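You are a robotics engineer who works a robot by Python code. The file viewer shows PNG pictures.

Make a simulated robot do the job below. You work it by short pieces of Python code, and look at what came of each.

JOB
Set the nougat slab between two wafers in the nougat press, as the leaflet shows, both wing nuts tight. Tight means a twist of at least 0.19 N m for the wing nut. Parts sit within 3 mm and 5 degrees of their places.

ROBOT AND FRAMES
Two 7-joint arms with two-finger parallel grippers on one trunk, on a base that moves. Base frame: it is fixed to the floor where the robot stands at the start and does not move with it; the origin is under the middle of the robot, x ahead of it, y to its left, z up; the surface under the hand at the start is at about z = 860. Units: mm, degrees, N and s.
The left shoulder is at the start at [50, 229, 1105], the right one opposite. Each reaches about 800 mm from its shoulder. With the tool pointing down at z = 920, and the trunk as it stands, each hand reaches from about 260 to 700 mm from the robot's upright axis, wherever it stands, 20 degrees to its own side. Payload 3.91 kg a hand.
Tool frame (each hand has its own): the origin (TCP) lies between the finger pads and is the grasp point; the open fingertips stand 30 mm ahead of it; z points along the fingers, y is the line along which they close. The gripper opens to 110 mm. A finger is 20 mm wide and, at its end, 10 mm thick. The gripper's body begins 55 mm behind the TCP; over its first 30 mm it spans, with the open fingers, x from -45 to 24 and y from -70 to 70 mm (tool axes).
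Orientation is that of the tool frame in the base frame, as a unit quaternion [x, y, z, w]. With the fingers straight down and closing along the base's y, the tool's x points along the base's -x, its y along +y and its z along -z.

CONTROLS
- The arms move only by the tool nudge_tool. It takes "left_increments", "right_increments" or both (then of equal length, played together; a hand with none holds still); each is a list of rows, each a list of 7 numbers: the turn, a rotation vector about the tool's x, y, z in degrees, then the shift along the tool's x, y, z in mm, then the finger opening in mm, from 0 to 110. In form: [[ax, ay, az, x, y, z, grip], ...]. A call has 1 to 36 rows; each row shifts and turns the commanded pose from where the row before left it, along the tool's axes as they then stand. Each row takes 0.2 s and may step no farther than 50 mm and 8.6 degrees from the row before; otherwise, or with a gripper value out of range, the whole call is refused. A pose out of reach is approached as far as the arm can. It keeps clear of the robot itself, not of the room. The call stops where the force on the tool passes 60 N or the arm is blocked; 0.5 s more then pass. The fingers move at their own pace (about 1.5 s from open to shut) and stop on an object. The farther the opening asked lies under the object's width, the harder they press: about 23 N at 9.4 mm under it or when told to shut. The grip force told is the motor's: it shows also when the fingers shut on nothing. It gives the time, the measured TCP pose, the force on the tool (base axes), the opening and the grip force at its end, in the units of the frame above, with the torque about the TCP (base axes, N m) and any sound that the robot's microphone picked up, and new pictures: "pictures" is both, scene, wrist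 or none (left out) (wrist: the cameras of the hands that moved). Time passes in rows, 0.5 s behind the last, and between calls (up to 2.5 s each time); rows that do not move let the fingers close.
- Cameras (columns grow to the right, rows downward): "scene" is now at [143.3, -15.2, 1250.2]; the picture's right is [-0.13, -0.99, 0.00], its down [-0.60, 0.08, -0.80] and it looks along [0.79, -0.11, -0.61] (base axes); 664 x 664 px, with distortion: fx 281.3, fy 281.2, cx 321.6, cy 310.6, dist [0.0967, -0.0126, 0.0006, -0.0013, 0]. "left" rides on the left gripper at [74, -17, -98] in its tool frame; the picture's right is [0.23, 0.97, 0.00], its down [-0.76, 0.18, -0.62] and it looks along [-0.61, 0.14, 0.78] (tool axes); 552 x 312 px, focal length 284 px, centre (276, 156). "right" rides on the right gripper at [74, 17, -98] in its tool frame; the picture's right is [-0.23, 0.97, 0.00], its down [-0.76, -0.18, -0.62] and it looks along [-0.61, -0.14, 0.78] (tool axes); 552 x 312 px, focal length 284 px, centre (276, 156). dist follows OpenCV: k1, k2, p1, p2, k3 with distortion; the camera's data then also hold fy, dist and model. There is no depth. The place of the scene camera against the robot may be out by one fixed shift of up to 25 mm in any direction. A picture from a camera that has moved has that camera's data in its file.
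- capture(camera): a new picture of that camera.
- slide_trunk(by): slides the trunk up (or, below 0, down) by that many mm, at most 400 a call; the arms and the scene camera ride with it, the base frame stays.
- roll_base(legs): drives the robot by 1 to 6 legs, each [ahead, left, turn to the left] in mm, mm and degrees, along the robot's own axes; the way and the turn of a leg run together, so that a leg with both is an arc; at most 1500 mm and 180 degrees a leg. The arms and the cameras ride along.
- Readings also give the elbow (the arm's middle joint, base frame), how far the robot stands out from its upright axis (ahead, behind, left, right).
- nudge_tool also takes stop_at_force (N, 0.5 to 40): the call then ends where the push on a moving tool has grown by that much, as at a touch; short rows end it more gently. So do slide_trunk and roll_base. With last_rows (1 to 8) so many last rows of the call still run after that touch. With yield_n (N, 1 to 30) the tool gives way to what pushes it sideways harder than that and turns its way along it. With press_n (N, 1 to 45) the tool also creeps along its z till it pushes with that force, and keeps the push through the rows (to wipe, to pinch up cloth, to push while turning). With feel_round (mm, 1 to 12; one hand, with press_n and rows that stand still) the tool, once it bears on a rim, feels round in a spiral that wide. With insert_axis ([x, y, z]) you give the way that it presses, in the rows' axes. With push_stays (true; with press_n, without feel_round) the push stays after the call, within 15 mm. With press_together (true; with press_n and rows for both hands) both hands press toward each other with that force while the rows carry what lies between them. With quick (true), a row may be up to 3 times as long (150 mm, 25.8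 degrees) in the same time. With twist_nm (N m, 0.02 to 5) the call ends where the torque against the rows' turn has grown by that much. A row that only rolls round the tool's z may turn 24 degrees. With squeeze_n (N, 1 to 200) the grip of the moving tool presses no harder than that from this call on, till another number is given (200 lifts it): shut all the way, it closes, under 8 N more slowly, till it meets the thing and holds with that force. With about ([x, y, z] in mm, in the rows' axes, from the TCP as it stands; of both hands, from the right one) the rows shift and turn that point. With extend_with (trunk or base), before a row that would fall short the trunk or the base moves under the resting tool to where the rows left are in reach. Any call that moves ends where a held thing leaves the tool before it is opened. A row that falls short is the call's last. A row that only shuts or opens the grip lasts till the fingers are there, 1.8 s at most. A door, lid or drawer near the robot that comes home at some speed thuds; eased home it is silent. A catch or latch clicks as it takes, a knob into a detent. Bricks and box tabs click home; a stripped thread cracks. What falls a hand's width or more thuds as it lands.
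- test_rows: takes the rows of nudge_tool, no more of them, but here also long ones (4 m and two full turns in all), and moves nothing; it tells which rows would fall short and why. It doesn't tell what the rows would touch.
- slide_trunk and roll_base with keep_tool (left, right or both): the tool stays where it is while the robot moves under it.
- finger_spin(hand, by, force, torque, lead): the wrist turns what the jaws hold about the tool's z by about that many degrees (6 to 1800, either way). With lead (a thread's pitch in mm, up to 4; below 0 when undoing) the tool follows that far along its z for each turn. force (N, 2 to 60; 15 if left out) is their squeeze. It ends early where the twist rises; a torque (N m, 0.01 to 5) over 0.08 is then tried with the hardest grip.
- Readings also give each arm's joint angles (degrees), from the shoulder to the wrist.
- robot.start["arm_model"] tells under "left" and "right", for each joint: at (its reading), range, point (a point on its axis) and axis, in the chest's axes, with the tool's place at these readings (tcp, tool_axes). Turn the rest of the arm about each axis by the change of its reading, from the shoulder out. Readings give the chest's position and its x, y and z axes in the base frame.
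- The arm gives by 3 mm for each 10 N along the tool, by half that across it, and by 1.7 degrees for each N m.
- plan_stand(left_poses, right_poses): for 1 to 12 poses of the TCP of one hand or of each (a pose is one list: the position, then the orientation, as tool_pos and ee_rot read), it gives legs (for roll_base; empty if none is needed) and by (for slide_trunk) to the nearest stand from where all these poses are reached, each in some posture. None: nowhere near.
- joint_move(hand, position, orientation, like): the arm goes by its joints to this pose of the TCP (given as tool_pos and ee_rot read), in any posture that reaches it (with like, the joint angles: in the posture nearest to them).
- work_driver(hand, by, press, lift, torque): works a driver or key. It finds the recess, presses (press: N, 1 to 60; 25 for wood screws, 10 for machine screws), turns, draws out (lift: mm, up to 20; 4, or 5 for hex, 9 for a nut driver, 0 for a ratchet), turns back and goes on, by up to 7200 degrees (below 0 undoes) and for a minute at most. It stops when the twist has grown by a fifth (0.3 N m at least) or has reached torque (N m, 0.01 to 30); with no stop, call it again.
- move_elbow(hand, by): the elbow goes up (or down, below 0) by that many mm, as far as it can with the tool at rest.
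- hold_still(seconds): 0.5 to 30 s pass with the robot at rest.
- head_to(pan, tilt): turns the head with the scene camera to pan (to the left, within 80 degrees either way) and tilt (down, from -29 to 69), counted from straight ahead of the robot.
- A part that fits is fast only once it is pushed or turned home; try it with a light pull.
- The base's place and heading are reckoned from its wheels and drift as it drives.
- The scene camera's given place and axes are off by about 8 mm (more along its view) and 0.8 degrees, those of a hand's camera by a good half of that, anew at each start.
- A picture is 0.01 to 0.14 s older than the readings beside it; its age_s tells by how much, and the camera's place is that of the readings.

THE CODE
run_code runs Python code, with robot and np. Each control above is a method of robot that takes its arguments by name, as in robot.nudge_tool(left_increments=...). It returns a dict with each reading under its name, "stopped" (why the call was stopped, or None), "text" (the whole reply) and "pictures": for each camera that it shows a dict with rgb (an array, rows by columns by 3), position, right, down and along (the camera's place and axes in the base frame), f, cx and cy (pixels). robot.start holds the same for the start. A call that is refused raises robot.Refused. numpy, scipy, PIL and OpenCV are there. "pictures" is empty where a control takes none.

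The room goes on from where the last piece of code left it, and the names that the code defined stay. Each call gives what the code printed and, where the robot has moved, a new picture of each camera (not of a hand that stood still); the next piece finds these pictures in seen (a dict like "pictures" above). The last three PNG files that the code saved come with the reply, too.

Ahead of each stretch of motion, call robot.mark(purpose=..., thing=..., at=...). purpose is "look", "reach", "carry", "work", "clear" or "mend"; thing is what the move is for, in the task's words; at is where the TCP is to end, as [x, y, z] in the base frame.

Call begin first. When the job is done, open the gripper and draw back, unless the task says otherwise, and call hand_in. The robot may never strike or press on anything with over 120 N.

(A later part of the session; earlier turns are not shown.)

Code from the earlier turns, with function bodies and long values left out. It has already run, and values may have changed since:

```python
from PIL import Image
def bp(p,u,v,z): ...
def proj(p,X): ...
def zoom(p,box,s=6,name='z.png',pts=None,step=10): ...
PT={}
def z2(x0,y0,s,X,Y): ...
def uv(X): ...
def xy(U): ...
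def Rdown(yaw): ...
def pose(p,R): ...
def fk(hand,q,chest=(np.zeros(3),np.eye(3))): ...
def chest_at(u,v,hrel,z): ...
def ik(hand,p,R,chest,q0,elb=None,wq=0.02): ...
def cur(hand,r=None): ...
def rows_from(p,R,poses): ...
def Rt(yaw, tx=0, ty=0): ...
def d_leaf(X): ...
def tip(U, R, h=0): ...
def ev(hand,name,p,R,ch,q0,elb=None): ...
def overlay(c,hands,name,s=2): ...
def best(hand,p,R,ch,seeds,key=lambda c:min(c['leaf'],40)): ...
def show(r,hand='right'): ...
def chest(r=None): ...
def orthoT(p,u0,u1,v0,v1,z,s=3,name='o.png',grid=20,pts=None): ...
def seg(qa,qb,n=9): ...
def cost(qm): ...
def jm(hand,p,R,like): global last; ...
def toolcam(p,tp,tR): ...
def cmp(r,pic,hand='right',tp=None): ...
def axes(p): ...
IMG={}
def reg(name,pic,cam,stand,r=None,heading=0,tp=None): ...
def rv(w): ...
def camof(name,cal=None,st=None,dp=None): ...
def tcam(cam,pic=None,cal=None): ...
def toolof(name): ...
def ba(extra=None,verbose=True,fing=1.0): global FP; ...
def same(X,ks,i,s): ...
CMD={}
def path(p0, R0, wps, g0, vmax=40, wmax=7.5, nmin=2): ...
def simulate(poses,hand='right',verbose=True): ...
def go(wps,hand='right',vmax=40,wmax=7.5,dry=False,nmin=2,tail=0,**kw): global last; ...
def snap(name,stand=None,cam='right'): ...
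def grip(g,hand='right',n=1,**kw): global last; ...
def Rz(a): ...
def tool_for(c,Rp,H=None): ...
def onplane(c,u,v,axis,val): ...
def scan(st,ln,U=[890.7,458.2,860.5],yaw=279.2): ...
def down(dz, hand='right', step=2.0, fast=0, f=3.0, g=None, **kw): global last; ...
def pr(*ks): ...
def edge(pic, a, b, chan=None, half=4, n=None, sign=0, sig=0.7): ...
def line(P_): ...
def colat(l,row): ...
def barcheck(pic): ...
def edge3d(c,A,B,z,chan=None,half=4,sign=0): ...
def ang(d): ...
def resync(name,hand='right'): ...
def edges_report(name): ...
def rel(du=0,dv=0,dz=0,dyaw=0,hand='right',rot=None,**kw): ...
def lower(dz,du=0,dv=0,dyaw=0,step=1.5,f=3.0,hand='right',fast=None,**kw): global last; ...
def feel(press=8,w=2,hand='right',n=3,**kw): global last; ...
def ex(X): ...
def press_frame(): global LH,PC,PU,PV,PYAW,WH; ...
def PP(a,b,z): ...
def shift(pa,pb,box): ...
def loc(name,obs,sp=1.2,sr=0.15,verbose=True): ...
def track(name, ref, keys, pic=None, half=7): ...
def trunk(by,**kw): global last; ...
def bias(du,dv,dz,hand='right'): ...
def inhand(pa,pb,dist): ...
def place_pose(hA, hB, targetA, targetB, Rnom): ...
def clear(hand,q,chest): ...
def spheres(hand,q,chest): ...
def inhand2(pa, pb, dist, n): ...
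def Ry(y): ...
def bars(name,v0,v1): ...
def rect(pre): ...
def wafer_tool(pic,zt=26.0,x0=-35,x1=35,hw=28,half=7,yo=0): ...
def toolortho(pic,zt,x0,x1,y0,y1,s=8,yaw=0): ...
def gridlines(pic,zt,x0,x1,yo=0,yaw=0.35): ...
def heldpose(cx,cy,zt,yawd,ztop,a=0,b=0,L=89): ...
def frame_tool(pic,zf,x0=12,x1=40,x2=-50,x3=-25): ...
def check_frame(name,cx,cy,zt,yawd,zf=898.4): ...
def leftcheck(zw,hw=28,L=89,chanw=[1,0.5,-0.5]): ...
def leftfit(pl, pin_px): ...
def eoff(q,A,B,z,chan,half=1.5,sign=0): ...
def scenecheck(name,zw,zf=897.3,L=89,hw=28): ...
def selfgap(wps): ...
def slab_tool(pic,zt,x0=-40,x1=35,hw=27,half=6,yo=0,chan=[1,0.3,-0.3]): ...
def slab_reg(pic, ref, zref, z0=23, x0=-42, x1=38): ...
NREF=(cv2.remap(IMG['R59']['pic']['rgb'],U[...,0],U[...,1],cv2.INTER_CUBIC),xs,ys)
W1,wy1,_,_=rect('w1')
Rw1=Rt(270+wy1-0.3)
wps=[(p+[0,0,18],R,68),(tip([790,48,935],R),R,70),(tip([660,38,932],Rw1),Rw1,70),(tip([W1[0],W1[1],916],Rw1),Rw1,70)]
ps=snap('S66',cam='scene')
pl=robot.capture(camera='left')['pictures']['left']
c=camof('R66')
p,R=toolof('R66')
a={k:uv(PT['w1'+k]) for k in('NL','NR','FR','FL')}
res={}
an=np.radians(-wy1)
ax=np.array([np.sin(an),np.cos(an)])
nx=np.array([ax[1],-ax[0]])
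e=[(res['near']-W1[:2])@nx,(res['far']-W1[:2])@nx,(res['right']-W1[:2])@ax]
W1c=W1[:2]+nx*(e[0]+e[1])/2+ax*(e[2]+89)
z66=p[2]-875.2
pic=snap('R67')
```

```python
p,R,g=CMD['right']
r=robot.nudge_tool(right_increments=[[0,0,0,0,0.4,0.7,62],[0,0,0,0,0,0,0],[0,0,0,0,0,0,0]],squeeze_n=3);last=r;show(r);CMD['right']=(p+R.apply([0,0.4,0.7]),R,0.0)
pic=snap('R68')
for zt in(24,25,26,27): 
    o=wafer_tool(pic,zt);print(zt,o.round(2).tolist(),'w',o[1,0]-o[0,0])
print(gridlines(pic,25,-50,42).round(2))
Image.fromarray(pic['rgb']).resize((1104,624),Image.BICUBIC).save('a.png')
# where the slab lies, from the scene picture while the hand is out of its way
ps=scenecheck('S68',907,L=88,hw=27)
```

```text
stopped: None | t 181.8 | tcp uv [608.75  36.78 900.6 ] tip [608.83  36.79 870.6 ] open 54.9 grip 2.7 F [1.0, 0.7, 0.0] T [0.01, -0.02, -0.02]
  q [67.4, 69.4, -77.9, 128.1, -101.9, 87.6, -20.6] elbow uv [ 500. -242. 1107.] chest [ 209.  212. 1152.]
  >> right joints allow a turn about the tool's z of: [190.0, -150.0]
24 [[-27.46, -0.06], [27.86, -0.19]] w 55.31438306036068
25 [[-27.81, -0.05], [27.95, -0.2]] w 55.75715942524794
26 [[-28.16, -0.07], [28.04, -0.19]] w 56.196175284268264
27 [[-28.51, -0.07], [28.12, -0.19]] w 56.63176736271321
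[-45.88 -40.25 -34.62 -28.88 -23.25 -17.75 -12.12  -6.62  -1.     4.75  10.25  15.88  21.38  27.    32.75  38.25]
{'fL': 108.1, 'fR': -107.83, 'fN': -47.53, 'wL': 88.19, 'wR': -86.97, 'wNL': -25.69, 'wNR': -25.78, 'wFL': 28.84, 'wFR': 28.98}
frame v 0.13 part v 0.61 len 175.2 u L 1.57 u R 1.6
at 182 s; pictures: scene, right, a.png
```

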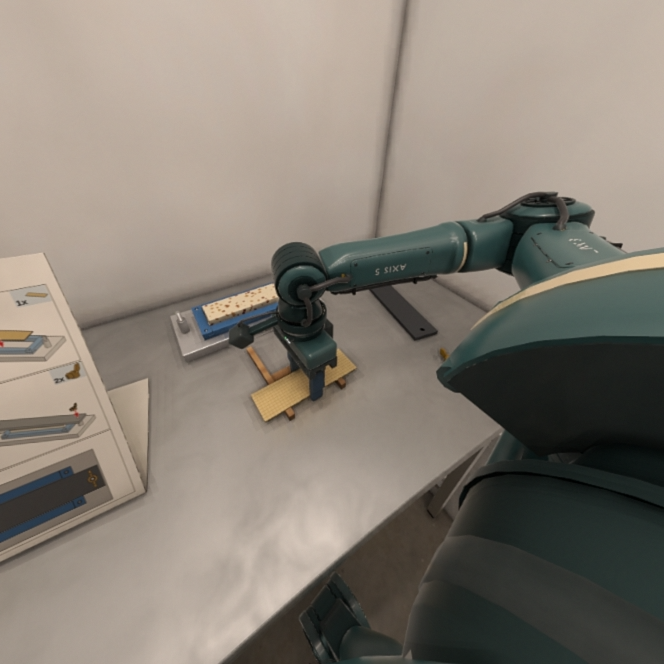

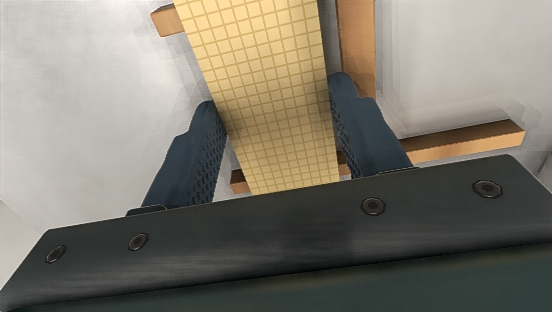

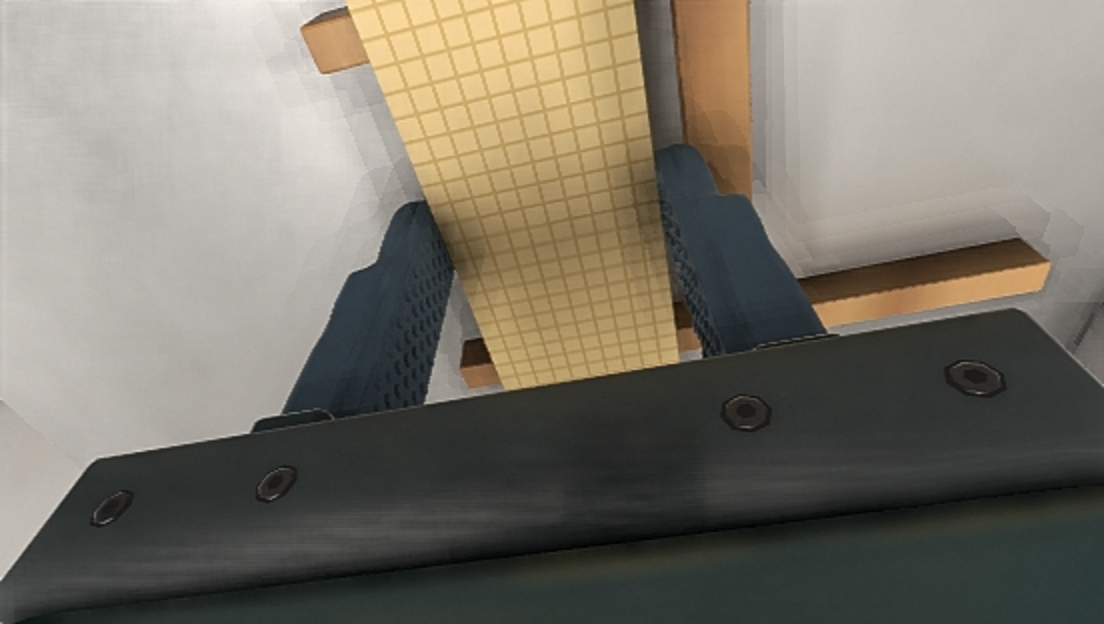

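```python
pW,RW=heldpose(-0.7,0.1,24.5,-0.13,909.9,a=0.0,b=-1.3)
print(uv(pW))
p,R,g=CMD['right']
robot.mark(purpose='carry',thing='second wafer',at=pW.tolist())
wps=[(p+[0,0,8],R,0),(p+xy([8,0.5,34]),R,0),(p+xy([70,5,62]),R,0),(pW+xy([-50,-2,32]),RW,0),(pW+[0,0,20],RW,0)]
go(wps,vmax=28)
go([(pW+[0,0,7],RW,0)],vmax=4,tail=1)
pic=snap('R69');Image.fromarray(pic['rgb']).resize((1104,624),Image.BICUBIC).save('a.png')
print(wafer_tool(pic,24.5),gridlines(pic,25,-50,42).round(2))
check_frame('R69',-0.7,0.1,24.5,-0.13,zf=897.8)
ps=scenecheck('S69',toolof('R69')[0][2]-24.5);zoom(ps,(185,260,310,345),9,'b.png');0
```

```text
[834.93  51.02 934.4 ]
stopped: None | t 184.7 | tcp uv [831.93  52.85 954.  ] tip [832.02  52.77 924.  ] open 54.9 grip 2.3 F [0.3, 0.4, 0.3] T [-0.02, 0.01, 0.01]
  q [81.1, 42.5, -75.5, 70.8, -99.3, 95.7, -49.5] elbow uv [ 593. -129. 1118.] chest [ 209.  212. 1152.]
  >> right joints allow a turn about the tool's z of: [220.0, -120.0]
  meas-cmd uv [-3.01  1.82 -0.4 ] rot [-0.15 -0.17  0.23]
stopped: None | t 186.1 | tcp uv [833.45  50.75 941.7 ] tip [833.54  50.67 911.7 ] open 54.9 grip 2.4 F [0.1, -0.7, -0.1] T [0.02, -0.05, -0.01]
  q [79.8, 42.4, -75.9, 70.2, -99.8, 94.1, -49.9] elbow uv [ 594. -129. 1115.] chest [ 209.  212. 1152.]
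  >> right joints allow a turn about the tool's z of: [220.0, -120.0]
  meas-cmd uv [-1.48 -0.27  0.3 ] rot [-0.15 -0.17  0.23]
[[-27.7   -0.12]
 [ 28.24  -1.46]] [-45.75 -40.25 -34.62 -28.88 -23.25 -17.75 -12.12  -6.62  -1.     4.75  10.25  15.88  21.38  27.    32.75  38.25]
near out L v 26.6 off -0.55 sd 0.04
near out R v -44.2 off -0.69 sd 1.55
far out L v 25.2 off 0.65 sd 0.18
held point -89 -1.21 -90.29 917.6
held point 0 -1.61 -1.3 917.2
held point 89 -2.01 87.7 916.9
{'fL': 108.01, 'fR': -109.05, 'fN': -48.15, 'wL': 88.38, 'wR': -90.05, 'wNL': -31.02, 'wNR': -30.24, 'wFL': 26.2, 'wFR': 26.86}
frame v -0.52 part v -0.84 len 178.4 u L -2.41 u R -1.69
at 186 s; pictures: scene, right, a.png, b.png
```

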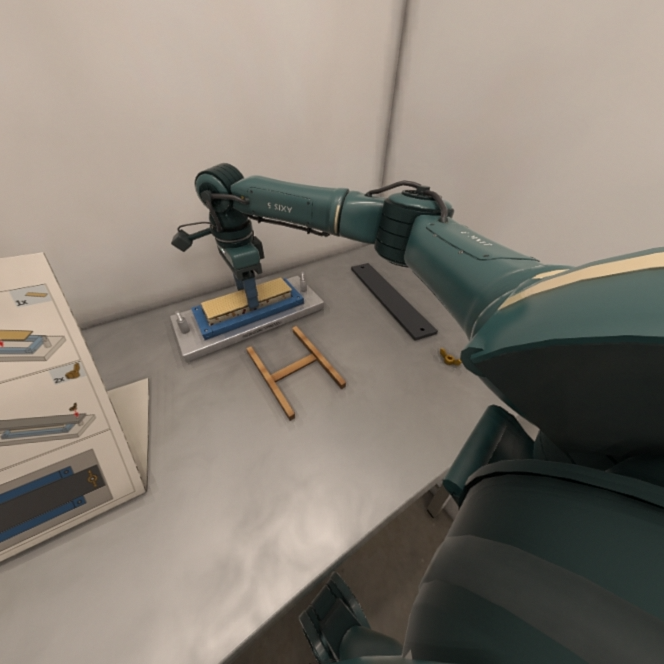

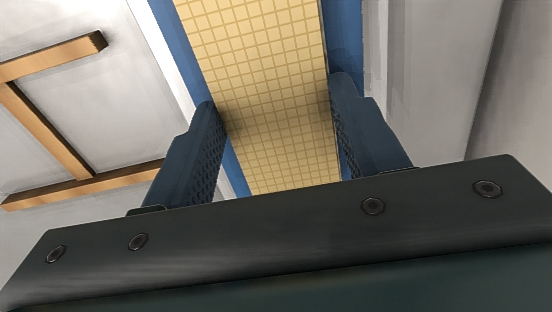

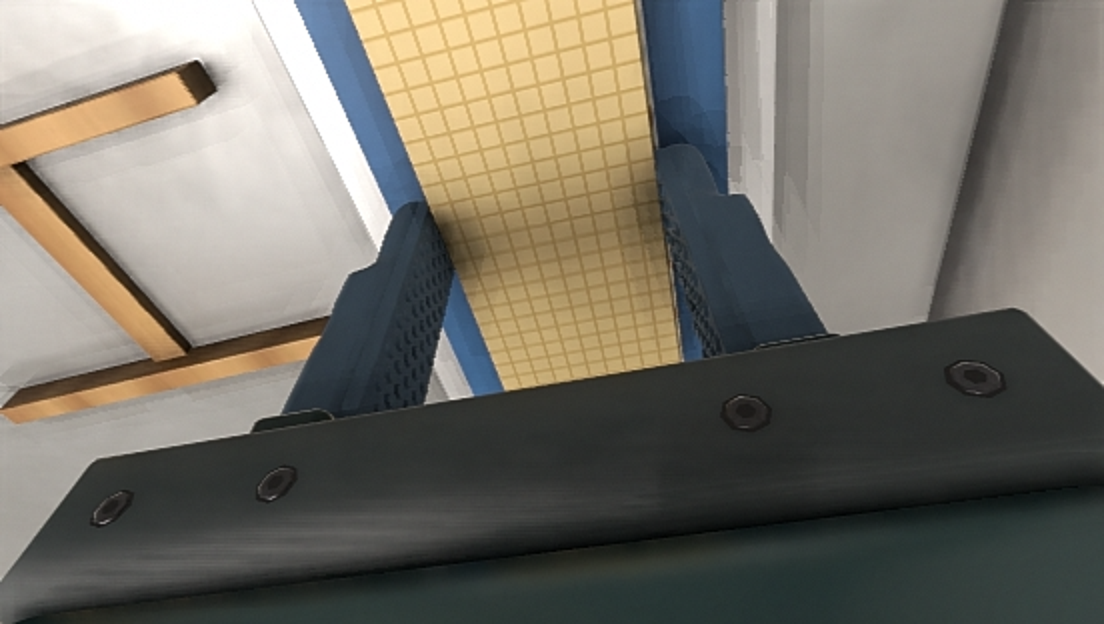

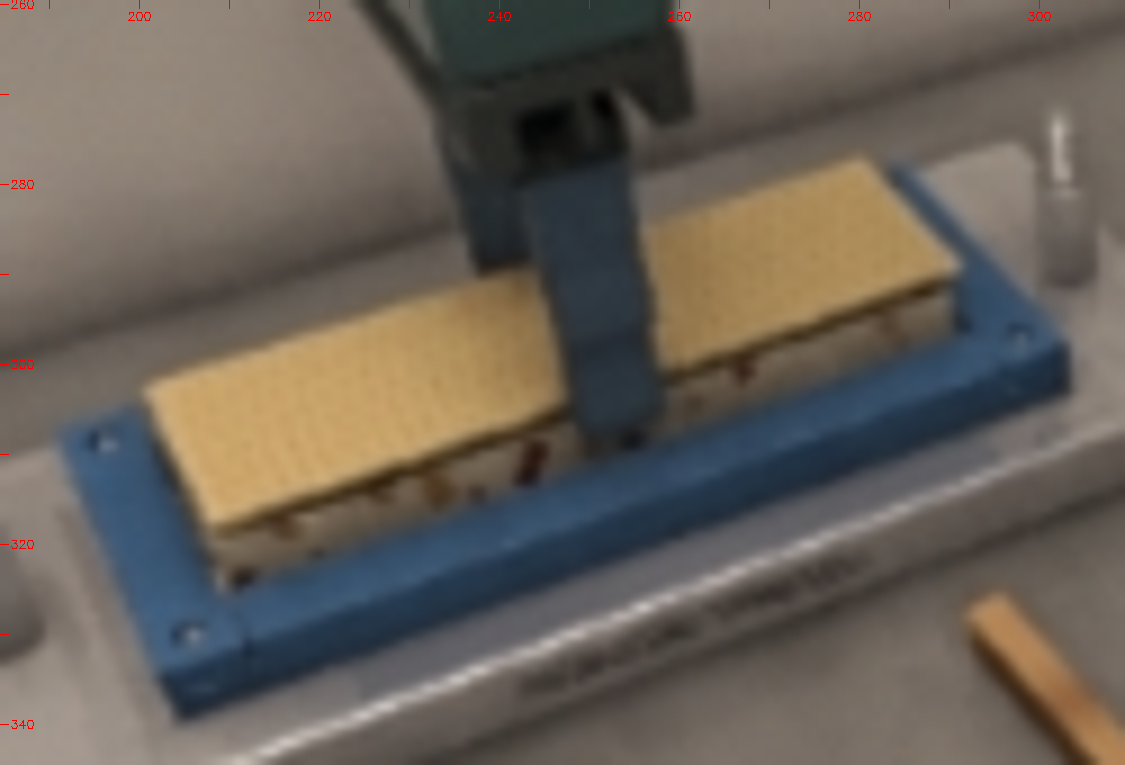

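```python
r=lower(8.0,du=0.9,dv=0.4,dyaw=-0.2,step=1.0,f=2.0)
pic=snap('R70');Image.fromarray(pic['rgb']).resize((1104,624),Image.BICUBIC).save('a.png')
print(wafer_tool(pic,24.5),gridlines(pic,25,-50,42).round(2))
check_frame('R70',-0.7,0.1,24.5,-0.13,zf=897.8)
ps=scenecheck('S70',toolof('R70')[0][2]-24.5);zoom(ps,(185,260,310,345),9,'b.png');0
```

```text
stopped: stopped in row 6 (right hand): the force on the tool changed by as much as was asked; the commanded pose now lies on the row's line, as far along as the tool got | t 187.8 | tcp uv [836.01  50.53 939.7 ] tip [836.11  50.45 909.7 ] open 54.9 grip 2.7 F [0.4, 0.1, 1.2] T [0.01, 0.01, -0.02]
  q [79.6, 42.2, -75.9, 69.7, -99.9, 93.8, -50.2] elbow uv [ 595. -127. 1113.] chest [ 209.  212. 1152.]
  >> right joints allow a turn about the tool's z of: [220.0, -120.0]
  >> stopped in row 6 (right hand): the force on the tool changed by as much as was asked; the commanded pose now lies on the row's line, as far along as the tool got
[[-27.71  -0.12]
 [ 28.07  -0.28]] [-45.75 -40.25 -34.62 -28.88 -23.25 -17.75 -12.12  -6.62  -1.     4.75  10.25  15.88  21.38  27.    32.75  38.25]
near out L v 26.9 off 0.75 sd 0.04
near out R v -43.9 off 0.65 sd 2.17
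far out L v 24.9 off 2.13 sd 0.08
held point -89 1.52 -90.83 915.2
held point 0 1.14 -1.83 914.9
held point 89 0.75 87.17 914.6
{'fL': 108.01, 'fR': -108.79, 'fN': -48.14, 'wL': 88.11, 'wR': -90.81, 'wNL': -29.56, 'wNR': -28.68, 'wFL': 27.29, 'wFR': 28.03}
frame v -0.39 part v -1.35 len 178.9 u L -1.13 u R -0.32
at 188 s; pictures: scene, a.png, b.png
```

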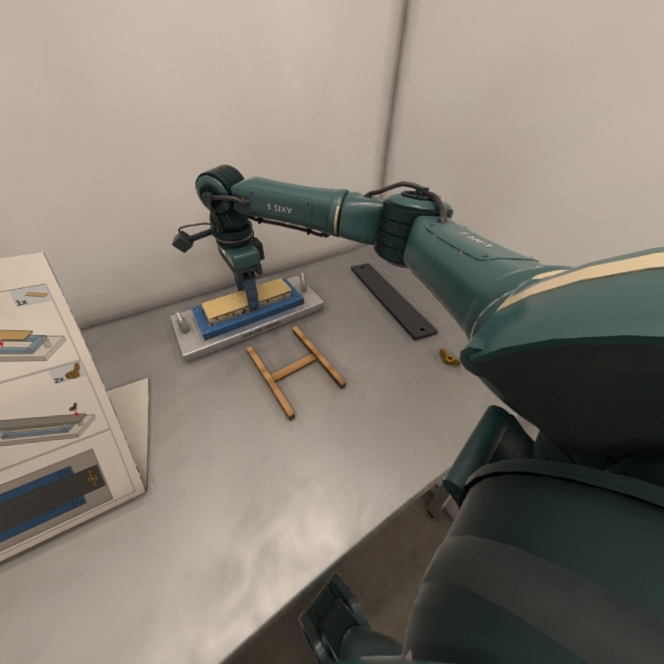

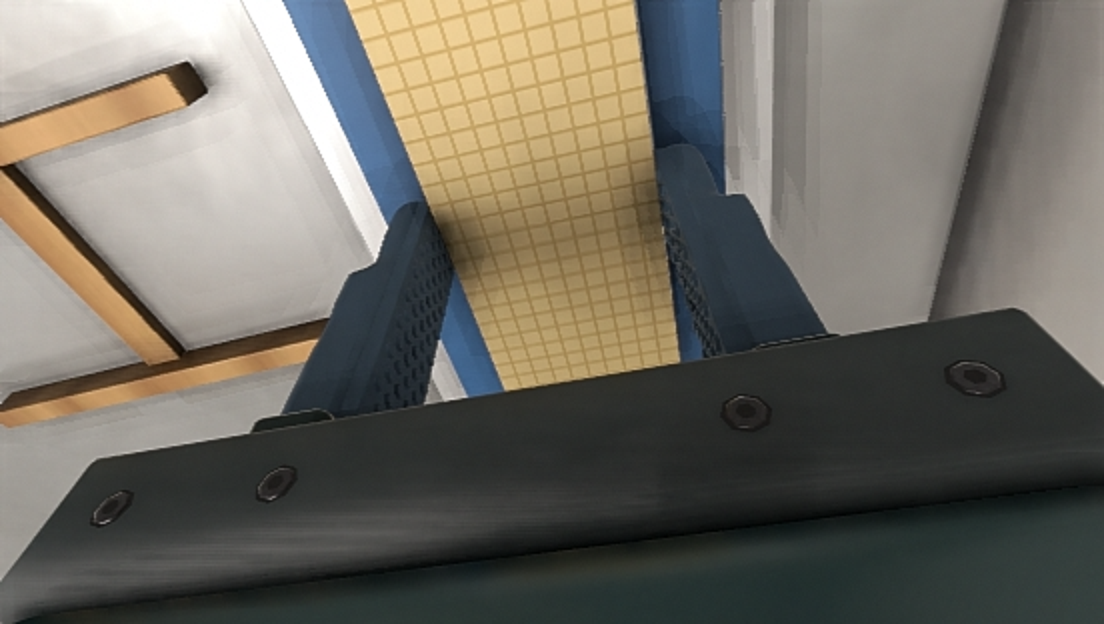

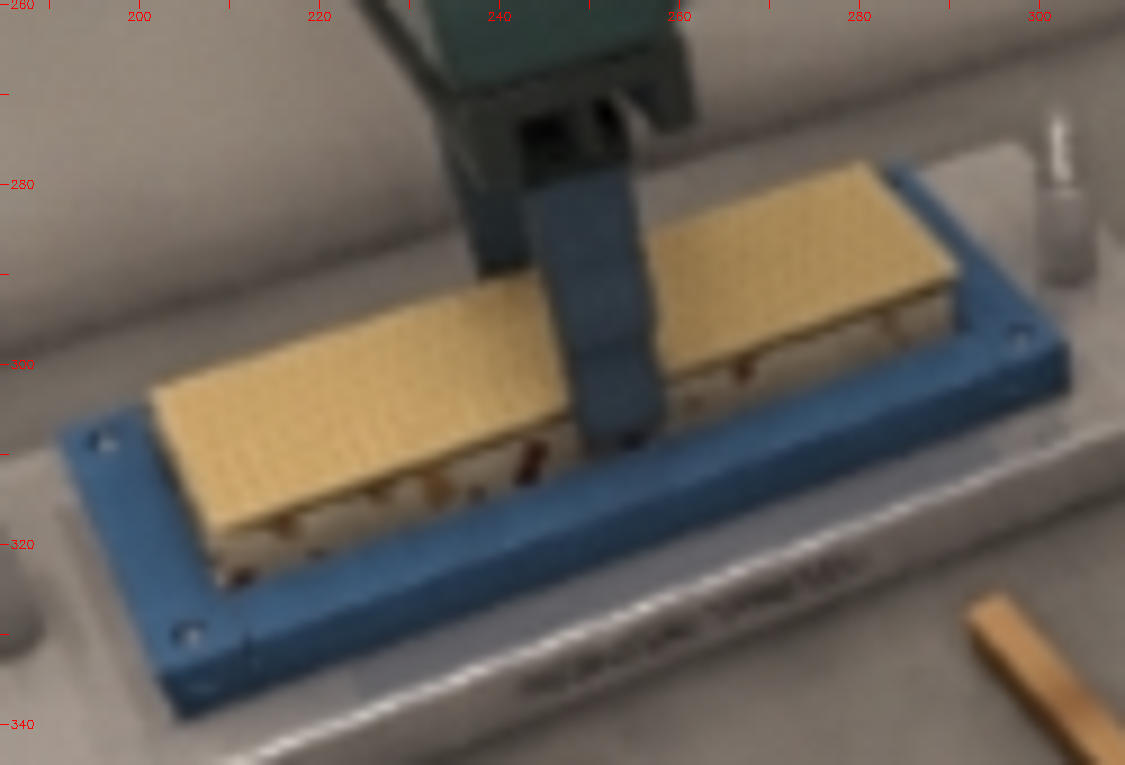

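```python
r=lower(4.5,du=0.8,dv=0.9,step=1.0,f=3.0)
pic=snap('R71');Image.fromarray(pic['rgb']).resize((1104,624),Image.BICUBIC).save('a.png')
print(wafer_tool(pic,24.5),gridlines(pic,25,-50,42).round(2))
check_frame('R71',-0.7,0.1,24.5,-0.13,zf=897.8)
ps=scenecheck('S71',toolof('R71')[0][2]-24.5);zoom(ps,(185,260,310,345),9,'b.png');0
```

```text
stopped: None | t 189.5 | tcp uv [835.71  51.19 935.8 ] tip [835.8   51.11 905.8 ] open 54.9 grip 3.2 F [-0.5, -0.4, 0.4] T [0.01, -0.03, 0.0]
  q [79.3, 42.0, -76.0, 69.4, -100.1, 93.4, -50.3] elbow uv [ 595. -124. 1112.] chest [ 209.  212. 1152.]
  >> right joints allow a turn about the tool's z of: [220.0, -120.0]
[[-27.73  -0.14]
 [ 28.01  -0.14]] [-45.75 -40.12 -34.62 -28.75 -23.25 -17.75 -12.12  -6.62  -1.     4.75  10.25  15.88  21.38  27.    32.62  38.25]
near out L v 26.7 off -0.19 sd 0.04
near out R v -43.9 off 0.21 sd 2.33
far out L v 25.1 off 1.16 sd 0.1
held point -89 1.01 -89.57 911.3
held point 0 0.68 -0.57 911.0
held point 89 0.35 88.43 910.7
{'fL': 108.09, 'fR': -109.04, 'fN': -47.95, 'wL': 88.65, 'wR': -89.76, 'wNL': -27.99, 'wNR': -27.64, 'wFL': 27.48, 'wFR': 27.83}
frame v -0.48 part v -0.55 len 178.4 u L -0.25 u R 0.09
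at 190 s; pictures: scene, right, a.png, b.png
```

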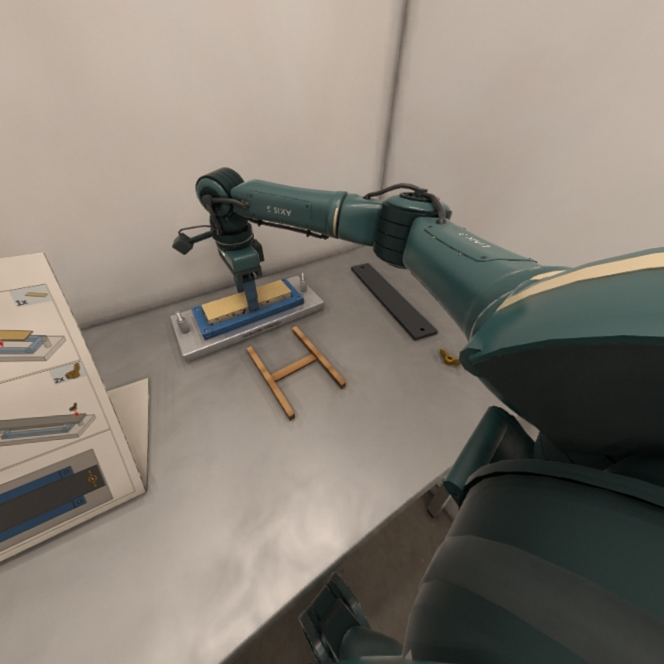

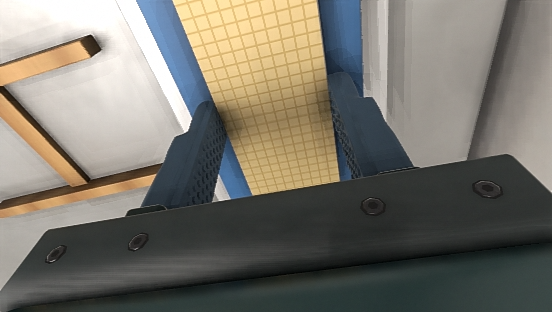

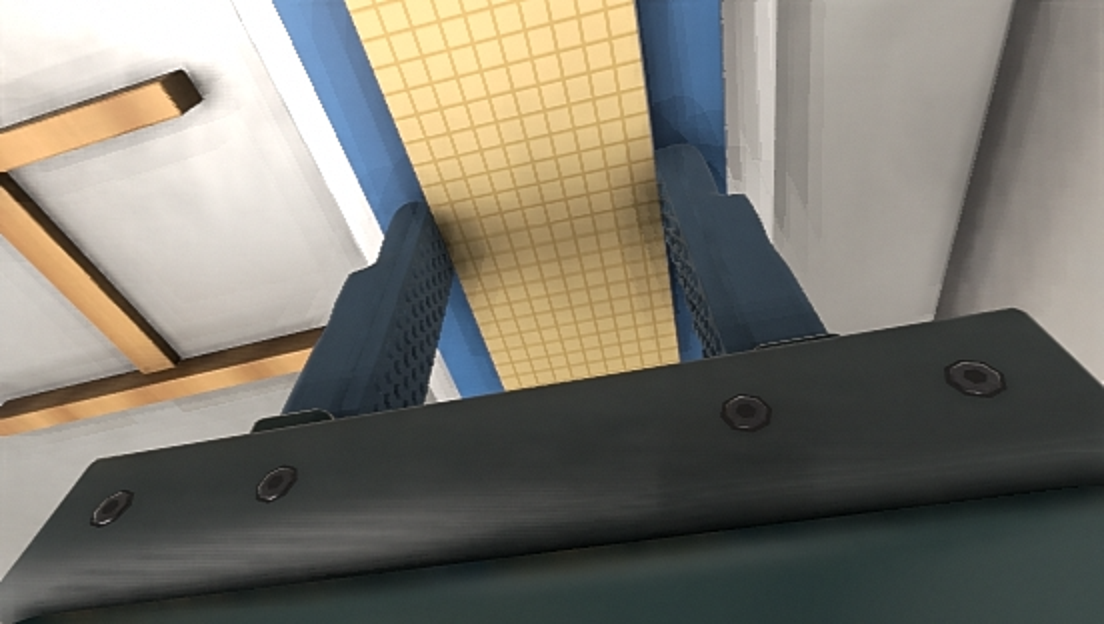

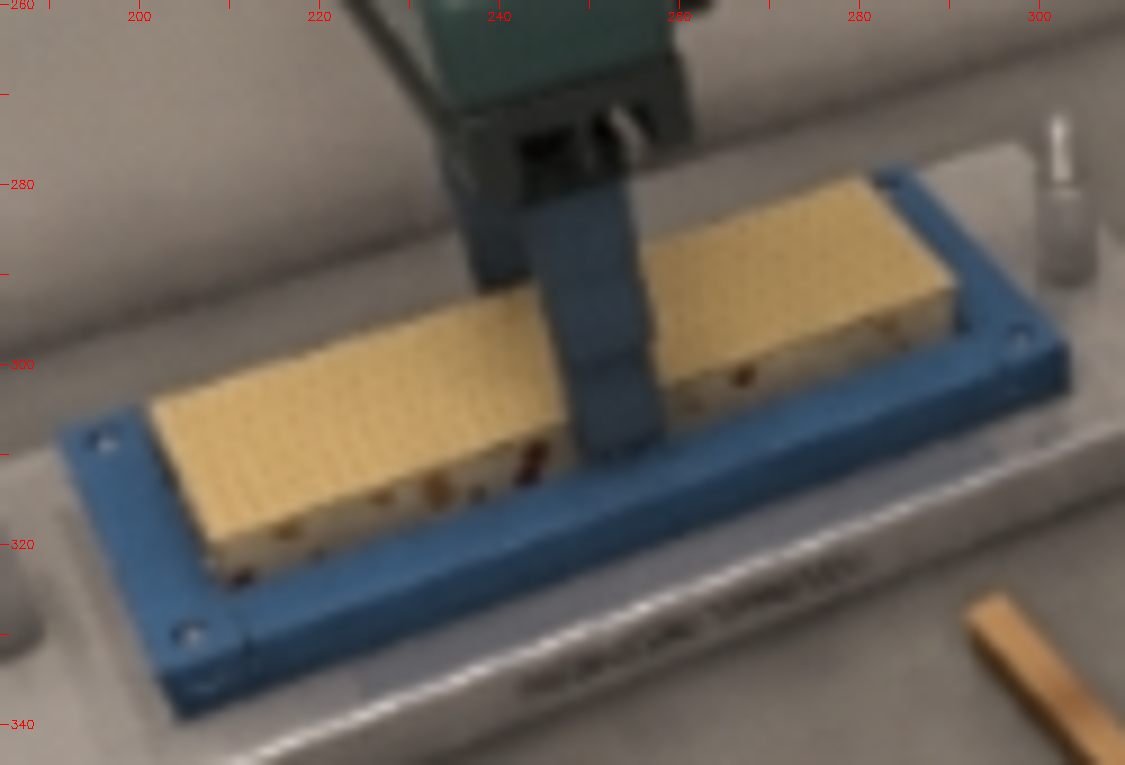

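```python
print({k:uv(v).round(1).tolist() for k,v in PT.items() if k.startswith('lid')})
RL=Rt(170.2);p,R,g=CMD['right']
wps=[(p+[0,0,22],R,68),(tip([822,30,950],Rt(262)),Rt(262),70),(tip([775,-100,960],Rt(218)),Rt(218),72),(tip([731,-255.6,952],RL),RL,72)]
OPEN=72
go(wps,vmax=40,dry=True)
q=np.array(last['right_joint angles'])
for pp,RR,g in path(p,R,wps+[(tip([731,-255.6,862],RL),RL,72)],68)[::2]:
    q,e=ik('right',pp,RR,chest(),q);print(uv(pp).round(),q.round(),clear('right',q,chest())['rw'])
```

```text
{'lidNL': [590.6, -204.0, 868.8], 'lidNR': [581.6, -256.8, 868.8], 'lidf': [861.9, -277.5, 868.9], 'lidn': [600.4, -232.9, 868.9], 'lidNRb': [581.6, -256.8, 859.5], 'lidFL': [881.3, -252.4, 869.0], 'lidFR': [872.7, -305.8, 869.0]}
sim: n 16 err 0.0 end q [ 70.  85. -64.  81. -93.  96.  19.] {'leaf': 171, 'back': 75, 'rw': 60, 'lw': 614, 'tab': 57}
every row is in reach
[837.  51. 947.] [  80.   42.  -75.   69. -100.   95.  -51.] 219.0
[820.  25. 981.] [ 82.  48. -73.  76. -98.  99. -40.] 192.0
[802. -15. 986.] [ 81.  55. -72.  81. -97. 100. -27.] 159.0
[788. -57. 989.] [ 80.  62. -71.  84. -96. 100. -16.] 131.0
[ 775. -101.  990.] [ 79.  68. -70.  86. -95.  99.  -6.] 107.0
[ 758. -157.  989.] [ 77.  75. -69.  86. -94.  98.   1.] 84.0
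[ 742. -216.  987.] [ 75.  82. -68.  84. -93.  97.   7.] 68.0
[ 732. -253.  984.] [ 73.  85. -67.  81. -92.  96.  15.] 60.0
[ 731. -256.  944.] [ 68.  85. -70.  81. -92.  89.  19.] 60.0
[ 731. -256.  892.] [ 63.  84. -73.  79. -91.  80.  19.] 62.0
at 190 s; pictures: scene
```

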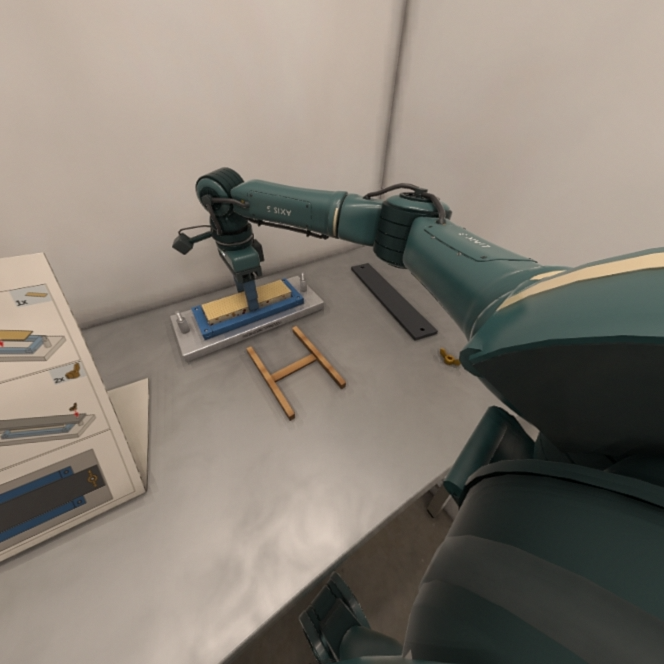

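```python
robot.mark(purpose='clear',thing='second wafer',at=(CMD['right'][0]+[0,0,22]).tolist())
r=grip(67,n=1)
pic=snap('R72');print(wafer_tool(pic,25.5),gridlines(pic,25.5,-50,42).round(2))
robot.mark(purpose='reach',thing='lid',at=tip([731,-255.6,861.5],RL).tolist())
go(wps,vmax=40,tail=1)
pic=snap('R73');Image.fromarray(pic['rgb']).resize((1104,624),Image.BICUBIC).save('a.png')
ps=scenecheck('S73',910.2);zoom(ps,(165,255,330,365),7,'b.png');pl=robot.capture(camera='left')['pictures']['left'];zoom(pl,(0,0,140,110),7,'c.png');0
```

```text
stopped: None | t 190.1 | tcp uv [835.7   51.29 935.8 ] tip [835.79  51.21 905.8 ] open 66.8 grip 0.1 F [-0.3, -0.1, -0.8] T [0.03, -0.01, 0.02]
  q [79.3, 42.0, -76.0, 69.4, -100.1, 93.4, -50.3] elbow uv [ 595. -124. 1112.] chest [ 209.  212. 1152.]
  >> right joints allow a turn about the tool's z of: [220.0, -120.0]
[[-28.11  -0.15]
 [ 28.15  -0.19]] [-46.25 -40.62 -35.   -29.25 -23.62 -18.12 -12.5   -7.    -1.25   4.38  10.    15.62  21.12  26.75  32.5   38.12]
stopped: None | t 193.7 | tcp uv [ 726.83 -256.08  980.5 ] tip [ 726.84 -255.96  950.5 ] open 71.7 grip 0.0 F [-0.2, -0.2, 0.1] T [0.02, -0.01, 0.02]
  q [73.4, 86.1, -68.4, 81.9, -91.6, 94.8, 20.0] elbow uv [ 431. -288. 1146.] chest [ 209.  211. 1152.]
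  >> right joints allow a turn about the tool's z of: [150.0, -190.0]
  meas-cmd uv [-4.17 -0.48 -1.5 ] rot [ 0.23 -0.   -0.59]
{'fL': 107.93, 'fR': -109.05, 'fN': -47.78, 'wL': 88.47, 'wR': -90.29, 'wNL': -27.03, 'wNR': -26.59, 'wFL': 29.09, 'wFR': 29.58}
frame v -0.56 part v -0.91 len 178.8 u L 1.03 u R 1.49
at 194 s; pictures: scene, right, a.png, b.png, c.png
```

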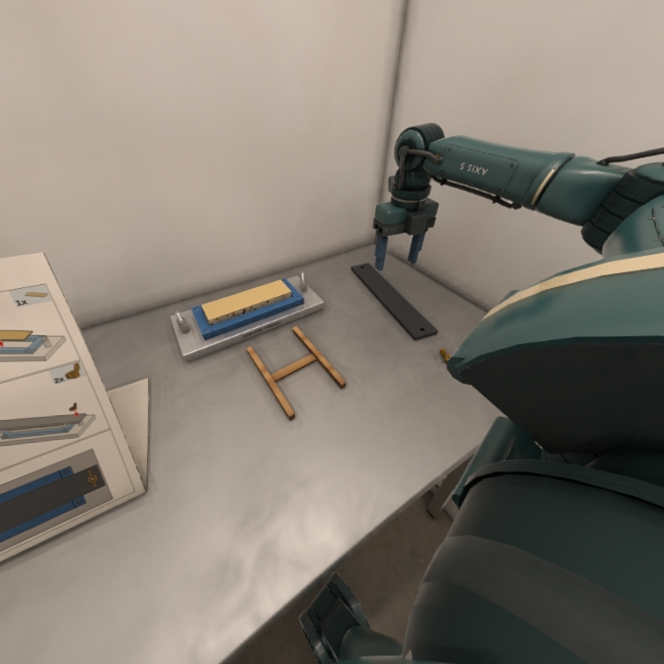

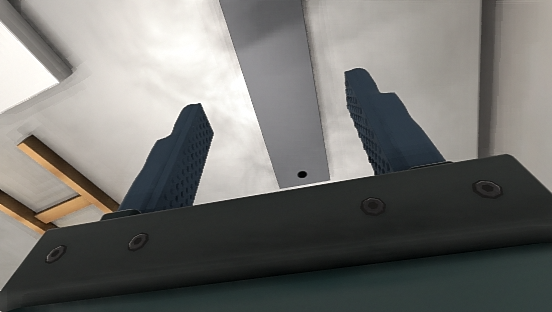

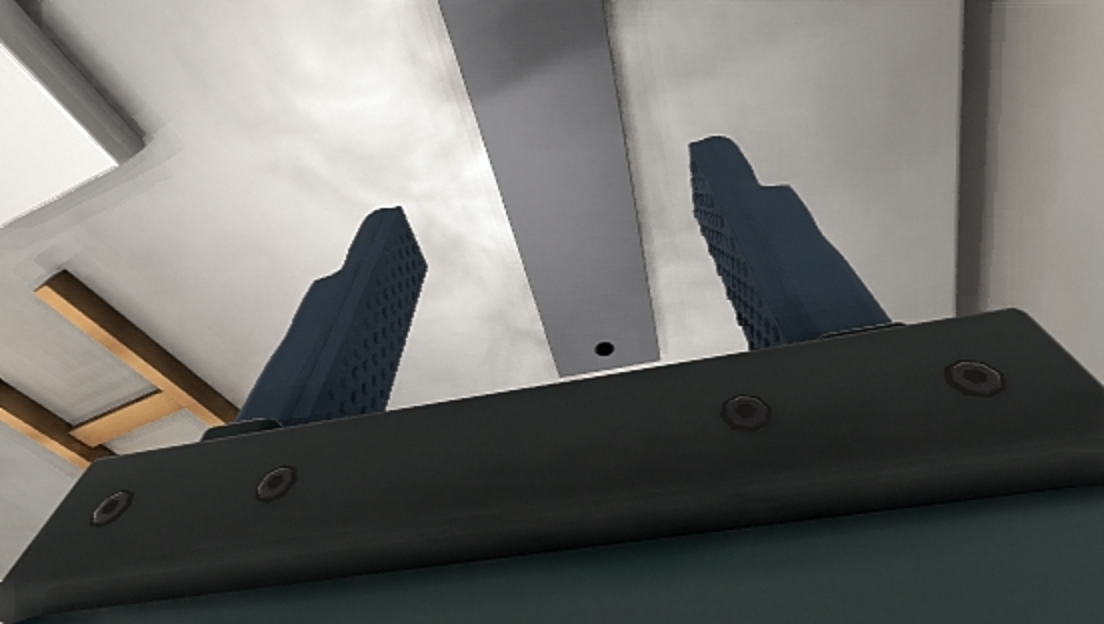

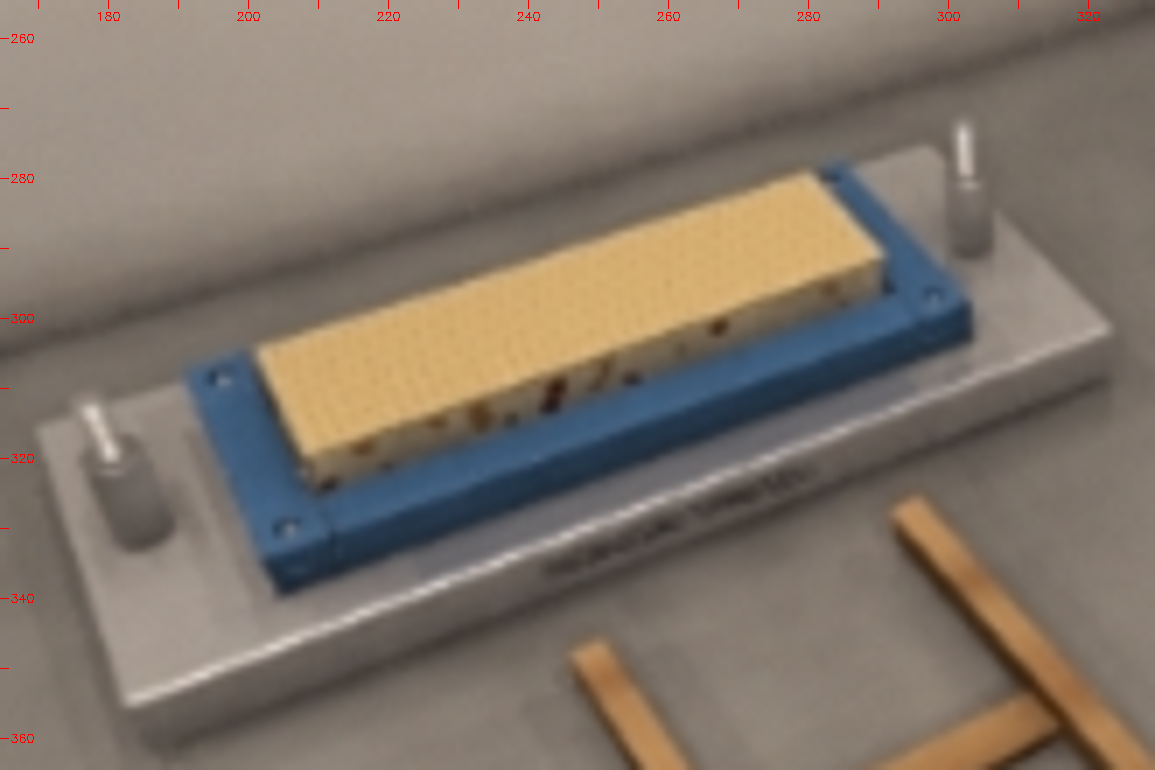

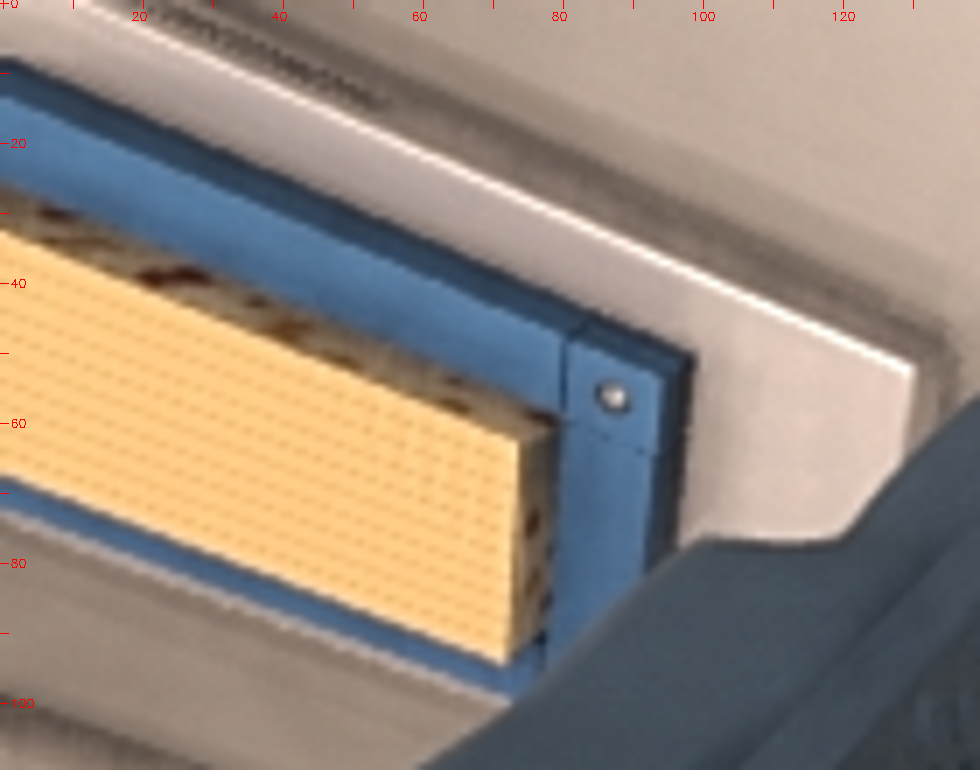

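```python
c=camof('R73');p,R=toolof('R73');print('tip',uv(p+R.apply([0,0,30])))
im=IMG['R73']['pic']['rgb'].astype(float).mean(2)
def blob(im,x,y,r=9,dark=True):
    sub=im[y-r:y+r+1,x-r:x+r+1];bg=np.median(np.r_[sub[0],sub[-1],sub[:,0],sub[:,-1]]);w=np.clip((bg-sub)/(bg-sub.min()),0,1);w[w<0.2]=0
    Y,X=np.mgrid[-r:r+1,-r:r+1];return np.array([x+(w*X).sum()/w.sum(),y+(w*Y).sum()/w.sum()]),w.sum()
h,ar=blob(im,302,174,7);print(h,ar)
zl=868.9;H=uv(bp(c,*h,zl));print('hole',H,'dia',np.linalg.norm(bp(c,h[0]+5,h[1]-1,zl)-bp(c,h[0]-5,h[1]+1,zl)))
a={k:uv(PT['lid'+k]) for k in('NL','NR','FR','FL')};res={}
for n_,A,B in[('left',a['NL']*0.97+a['FL']*0.03,a['NL']*0.37+a['FL']*0.63),('right',a['NR']*0.97+a['FR']*0.03,a['NR']*0.37+a['FR']*0.63),('end',a['NL']*0.9+a['NR']*0.1,a['NL']*0.1+a['NR']*0.9)]:
    m,d=edge3d(c,A,B,zl,half=4 if n_!='end' else 2.5);res[n_]=(m,d*np.sign(d[0]));print(n_,m,np.degrees(np.arctan2(d[1],d[0]))%180-180)
dl=res['left'][1]+res['right'][1];dl/=np.linalg.norm(dl);nl=np.array([-dl[1],dl[0]])
print('left',(res['left'][0]-H[:2])@nl,'right',(res['right'][0]-H[:2])@nl,'end',(res['end'][0]-H[:2])@dl)
SD=np.linalg.norm(PT['stL']-PT['stR']);LC=H[:2]+dl*SD/2;print(SD,LC,np.degrees(np.arctan2(dl[1],dl[0])))
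zoom(IMG['R73']['pic'],(270,155,340,195),14,'a.png',pts=list(proj(c,[PT['lidn'],PT['lidNL'],PT['lidNR']]))+[h])
print(proj(c,[PT['pNR']]));zoom(IMG['R73']['pic'],(30,55,90,105),14,'b.png',pts=proj(c,[PT['pNR']]));0
```

```text
tip [ 726.24 -255.37  950.97]
[301.79 174.07] 47.85589519650655
hole [ 601.53 -231.93  868.9 ] dia 10.40185711937652
left [ 699.84 -221.79] -9.950891252936799
right [ 676.07 -272.93] -10.0800797326892
end [ 583.1  -229.87] -99.94674334296433
left 27.085065262729007 right -27.41757928368505 end -18.503036107869388
265.2616875729011 [ 732.14 -254.99] -10.015485492813
[[60.63 85.83]]
at 194 s; pictures: a.png, b.png
```

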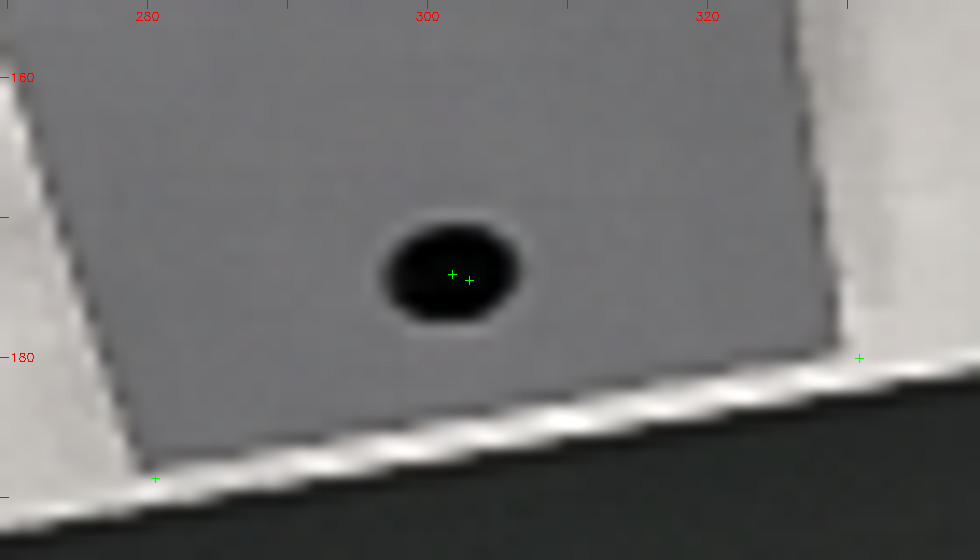

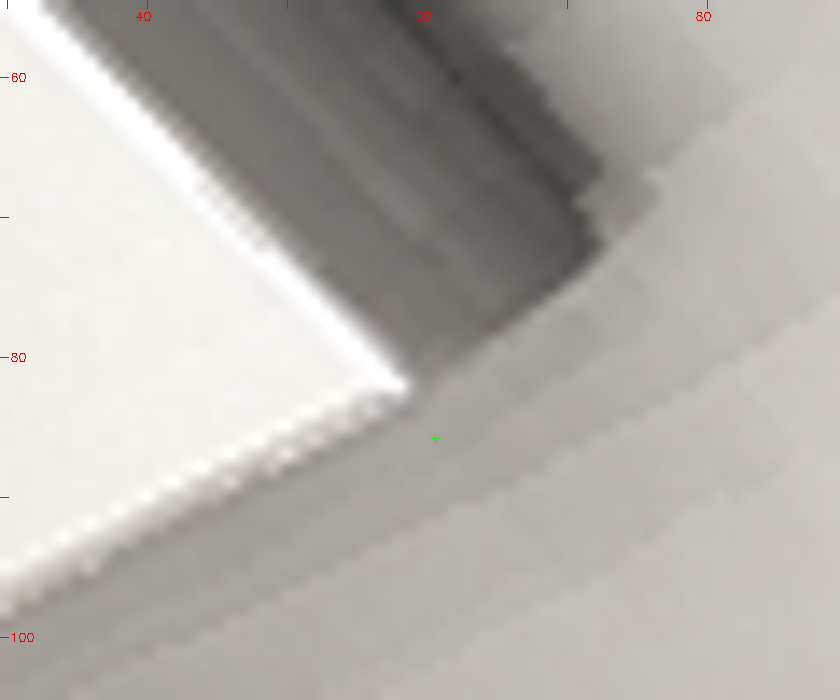

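```python
RL=Rt(170.2)
go([(tip([731.8,-255.2,872],RL),RL,67)],vmax=18)
lower(10,step=2,f=3)
pic=snap('R74');Image.fromarray(pic['rgb']).resize((1104,624),Image.BICUBIC).save('a.png')
for zt in(21,22,23,24): 
    o=slab_tool(pic,zt,hw=27.2,chan=[.3,.59,.11],half=5);print(zt,o.round(2).tolist(),'w',o[1,0]-o[0,0])
print(uv(toolof('R74')[0]))
```

```text
stopped: None | t 195.4 | tcp uv [ 727.89 -255.01  901.2 ] tip [ 727.77 -254.89  871.2 ] open 66.5 grip 0.0 F [0.1, 0.2, 0.2] T [0.01, 0.0, 0.02]
  q [64.6, 84.9, -73.2, 80.7, -90.5, 81.4, 19.9] elbow uv [ 433. -286. 1137.] chest [ 209.  212. 1152.]
  >> right joints allow a turn about the tool's z of: [150.0, -190.0]
  meas-cmd uv [-3.91  0.19 -0.8 ] rot [ 0.23  0.23 -0.34]
stopped: None | t 196.7 | tcp uv [ 728.09 -252.96  892.  ] tip [ 727.97 -252.84  862.  ] open 66.5 grip 0.1 F [-0.5, 0.8, -0.6] T [-0.01, 0.04, -0.03]
  q [63.7, 84.4, -73.7, 80.0, -90.5, 80.0, 19.6] elbow uv [ 433. -286. 1136.] chest [ 209.  212. 1152.]
  >> right joints allow a turn about the tool's z of: [150.0, -190.0]
21 [[-27.03, -0.61], [26.54, -0.78]] w 53.572487682050266
22 [[-27.39, -0.61], [26.61, -0.76]] w 53.99708841930904
23 [[-27.75, -0.6], [26.7, -0.76]] w 54.44496194542
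24 [[-28.12, -0.6], [26.76, -0.77]] w 54.8827830298315
[ 727.87 -253.13  891.78]
at 197 s; pictures: scene, right, a.png
```

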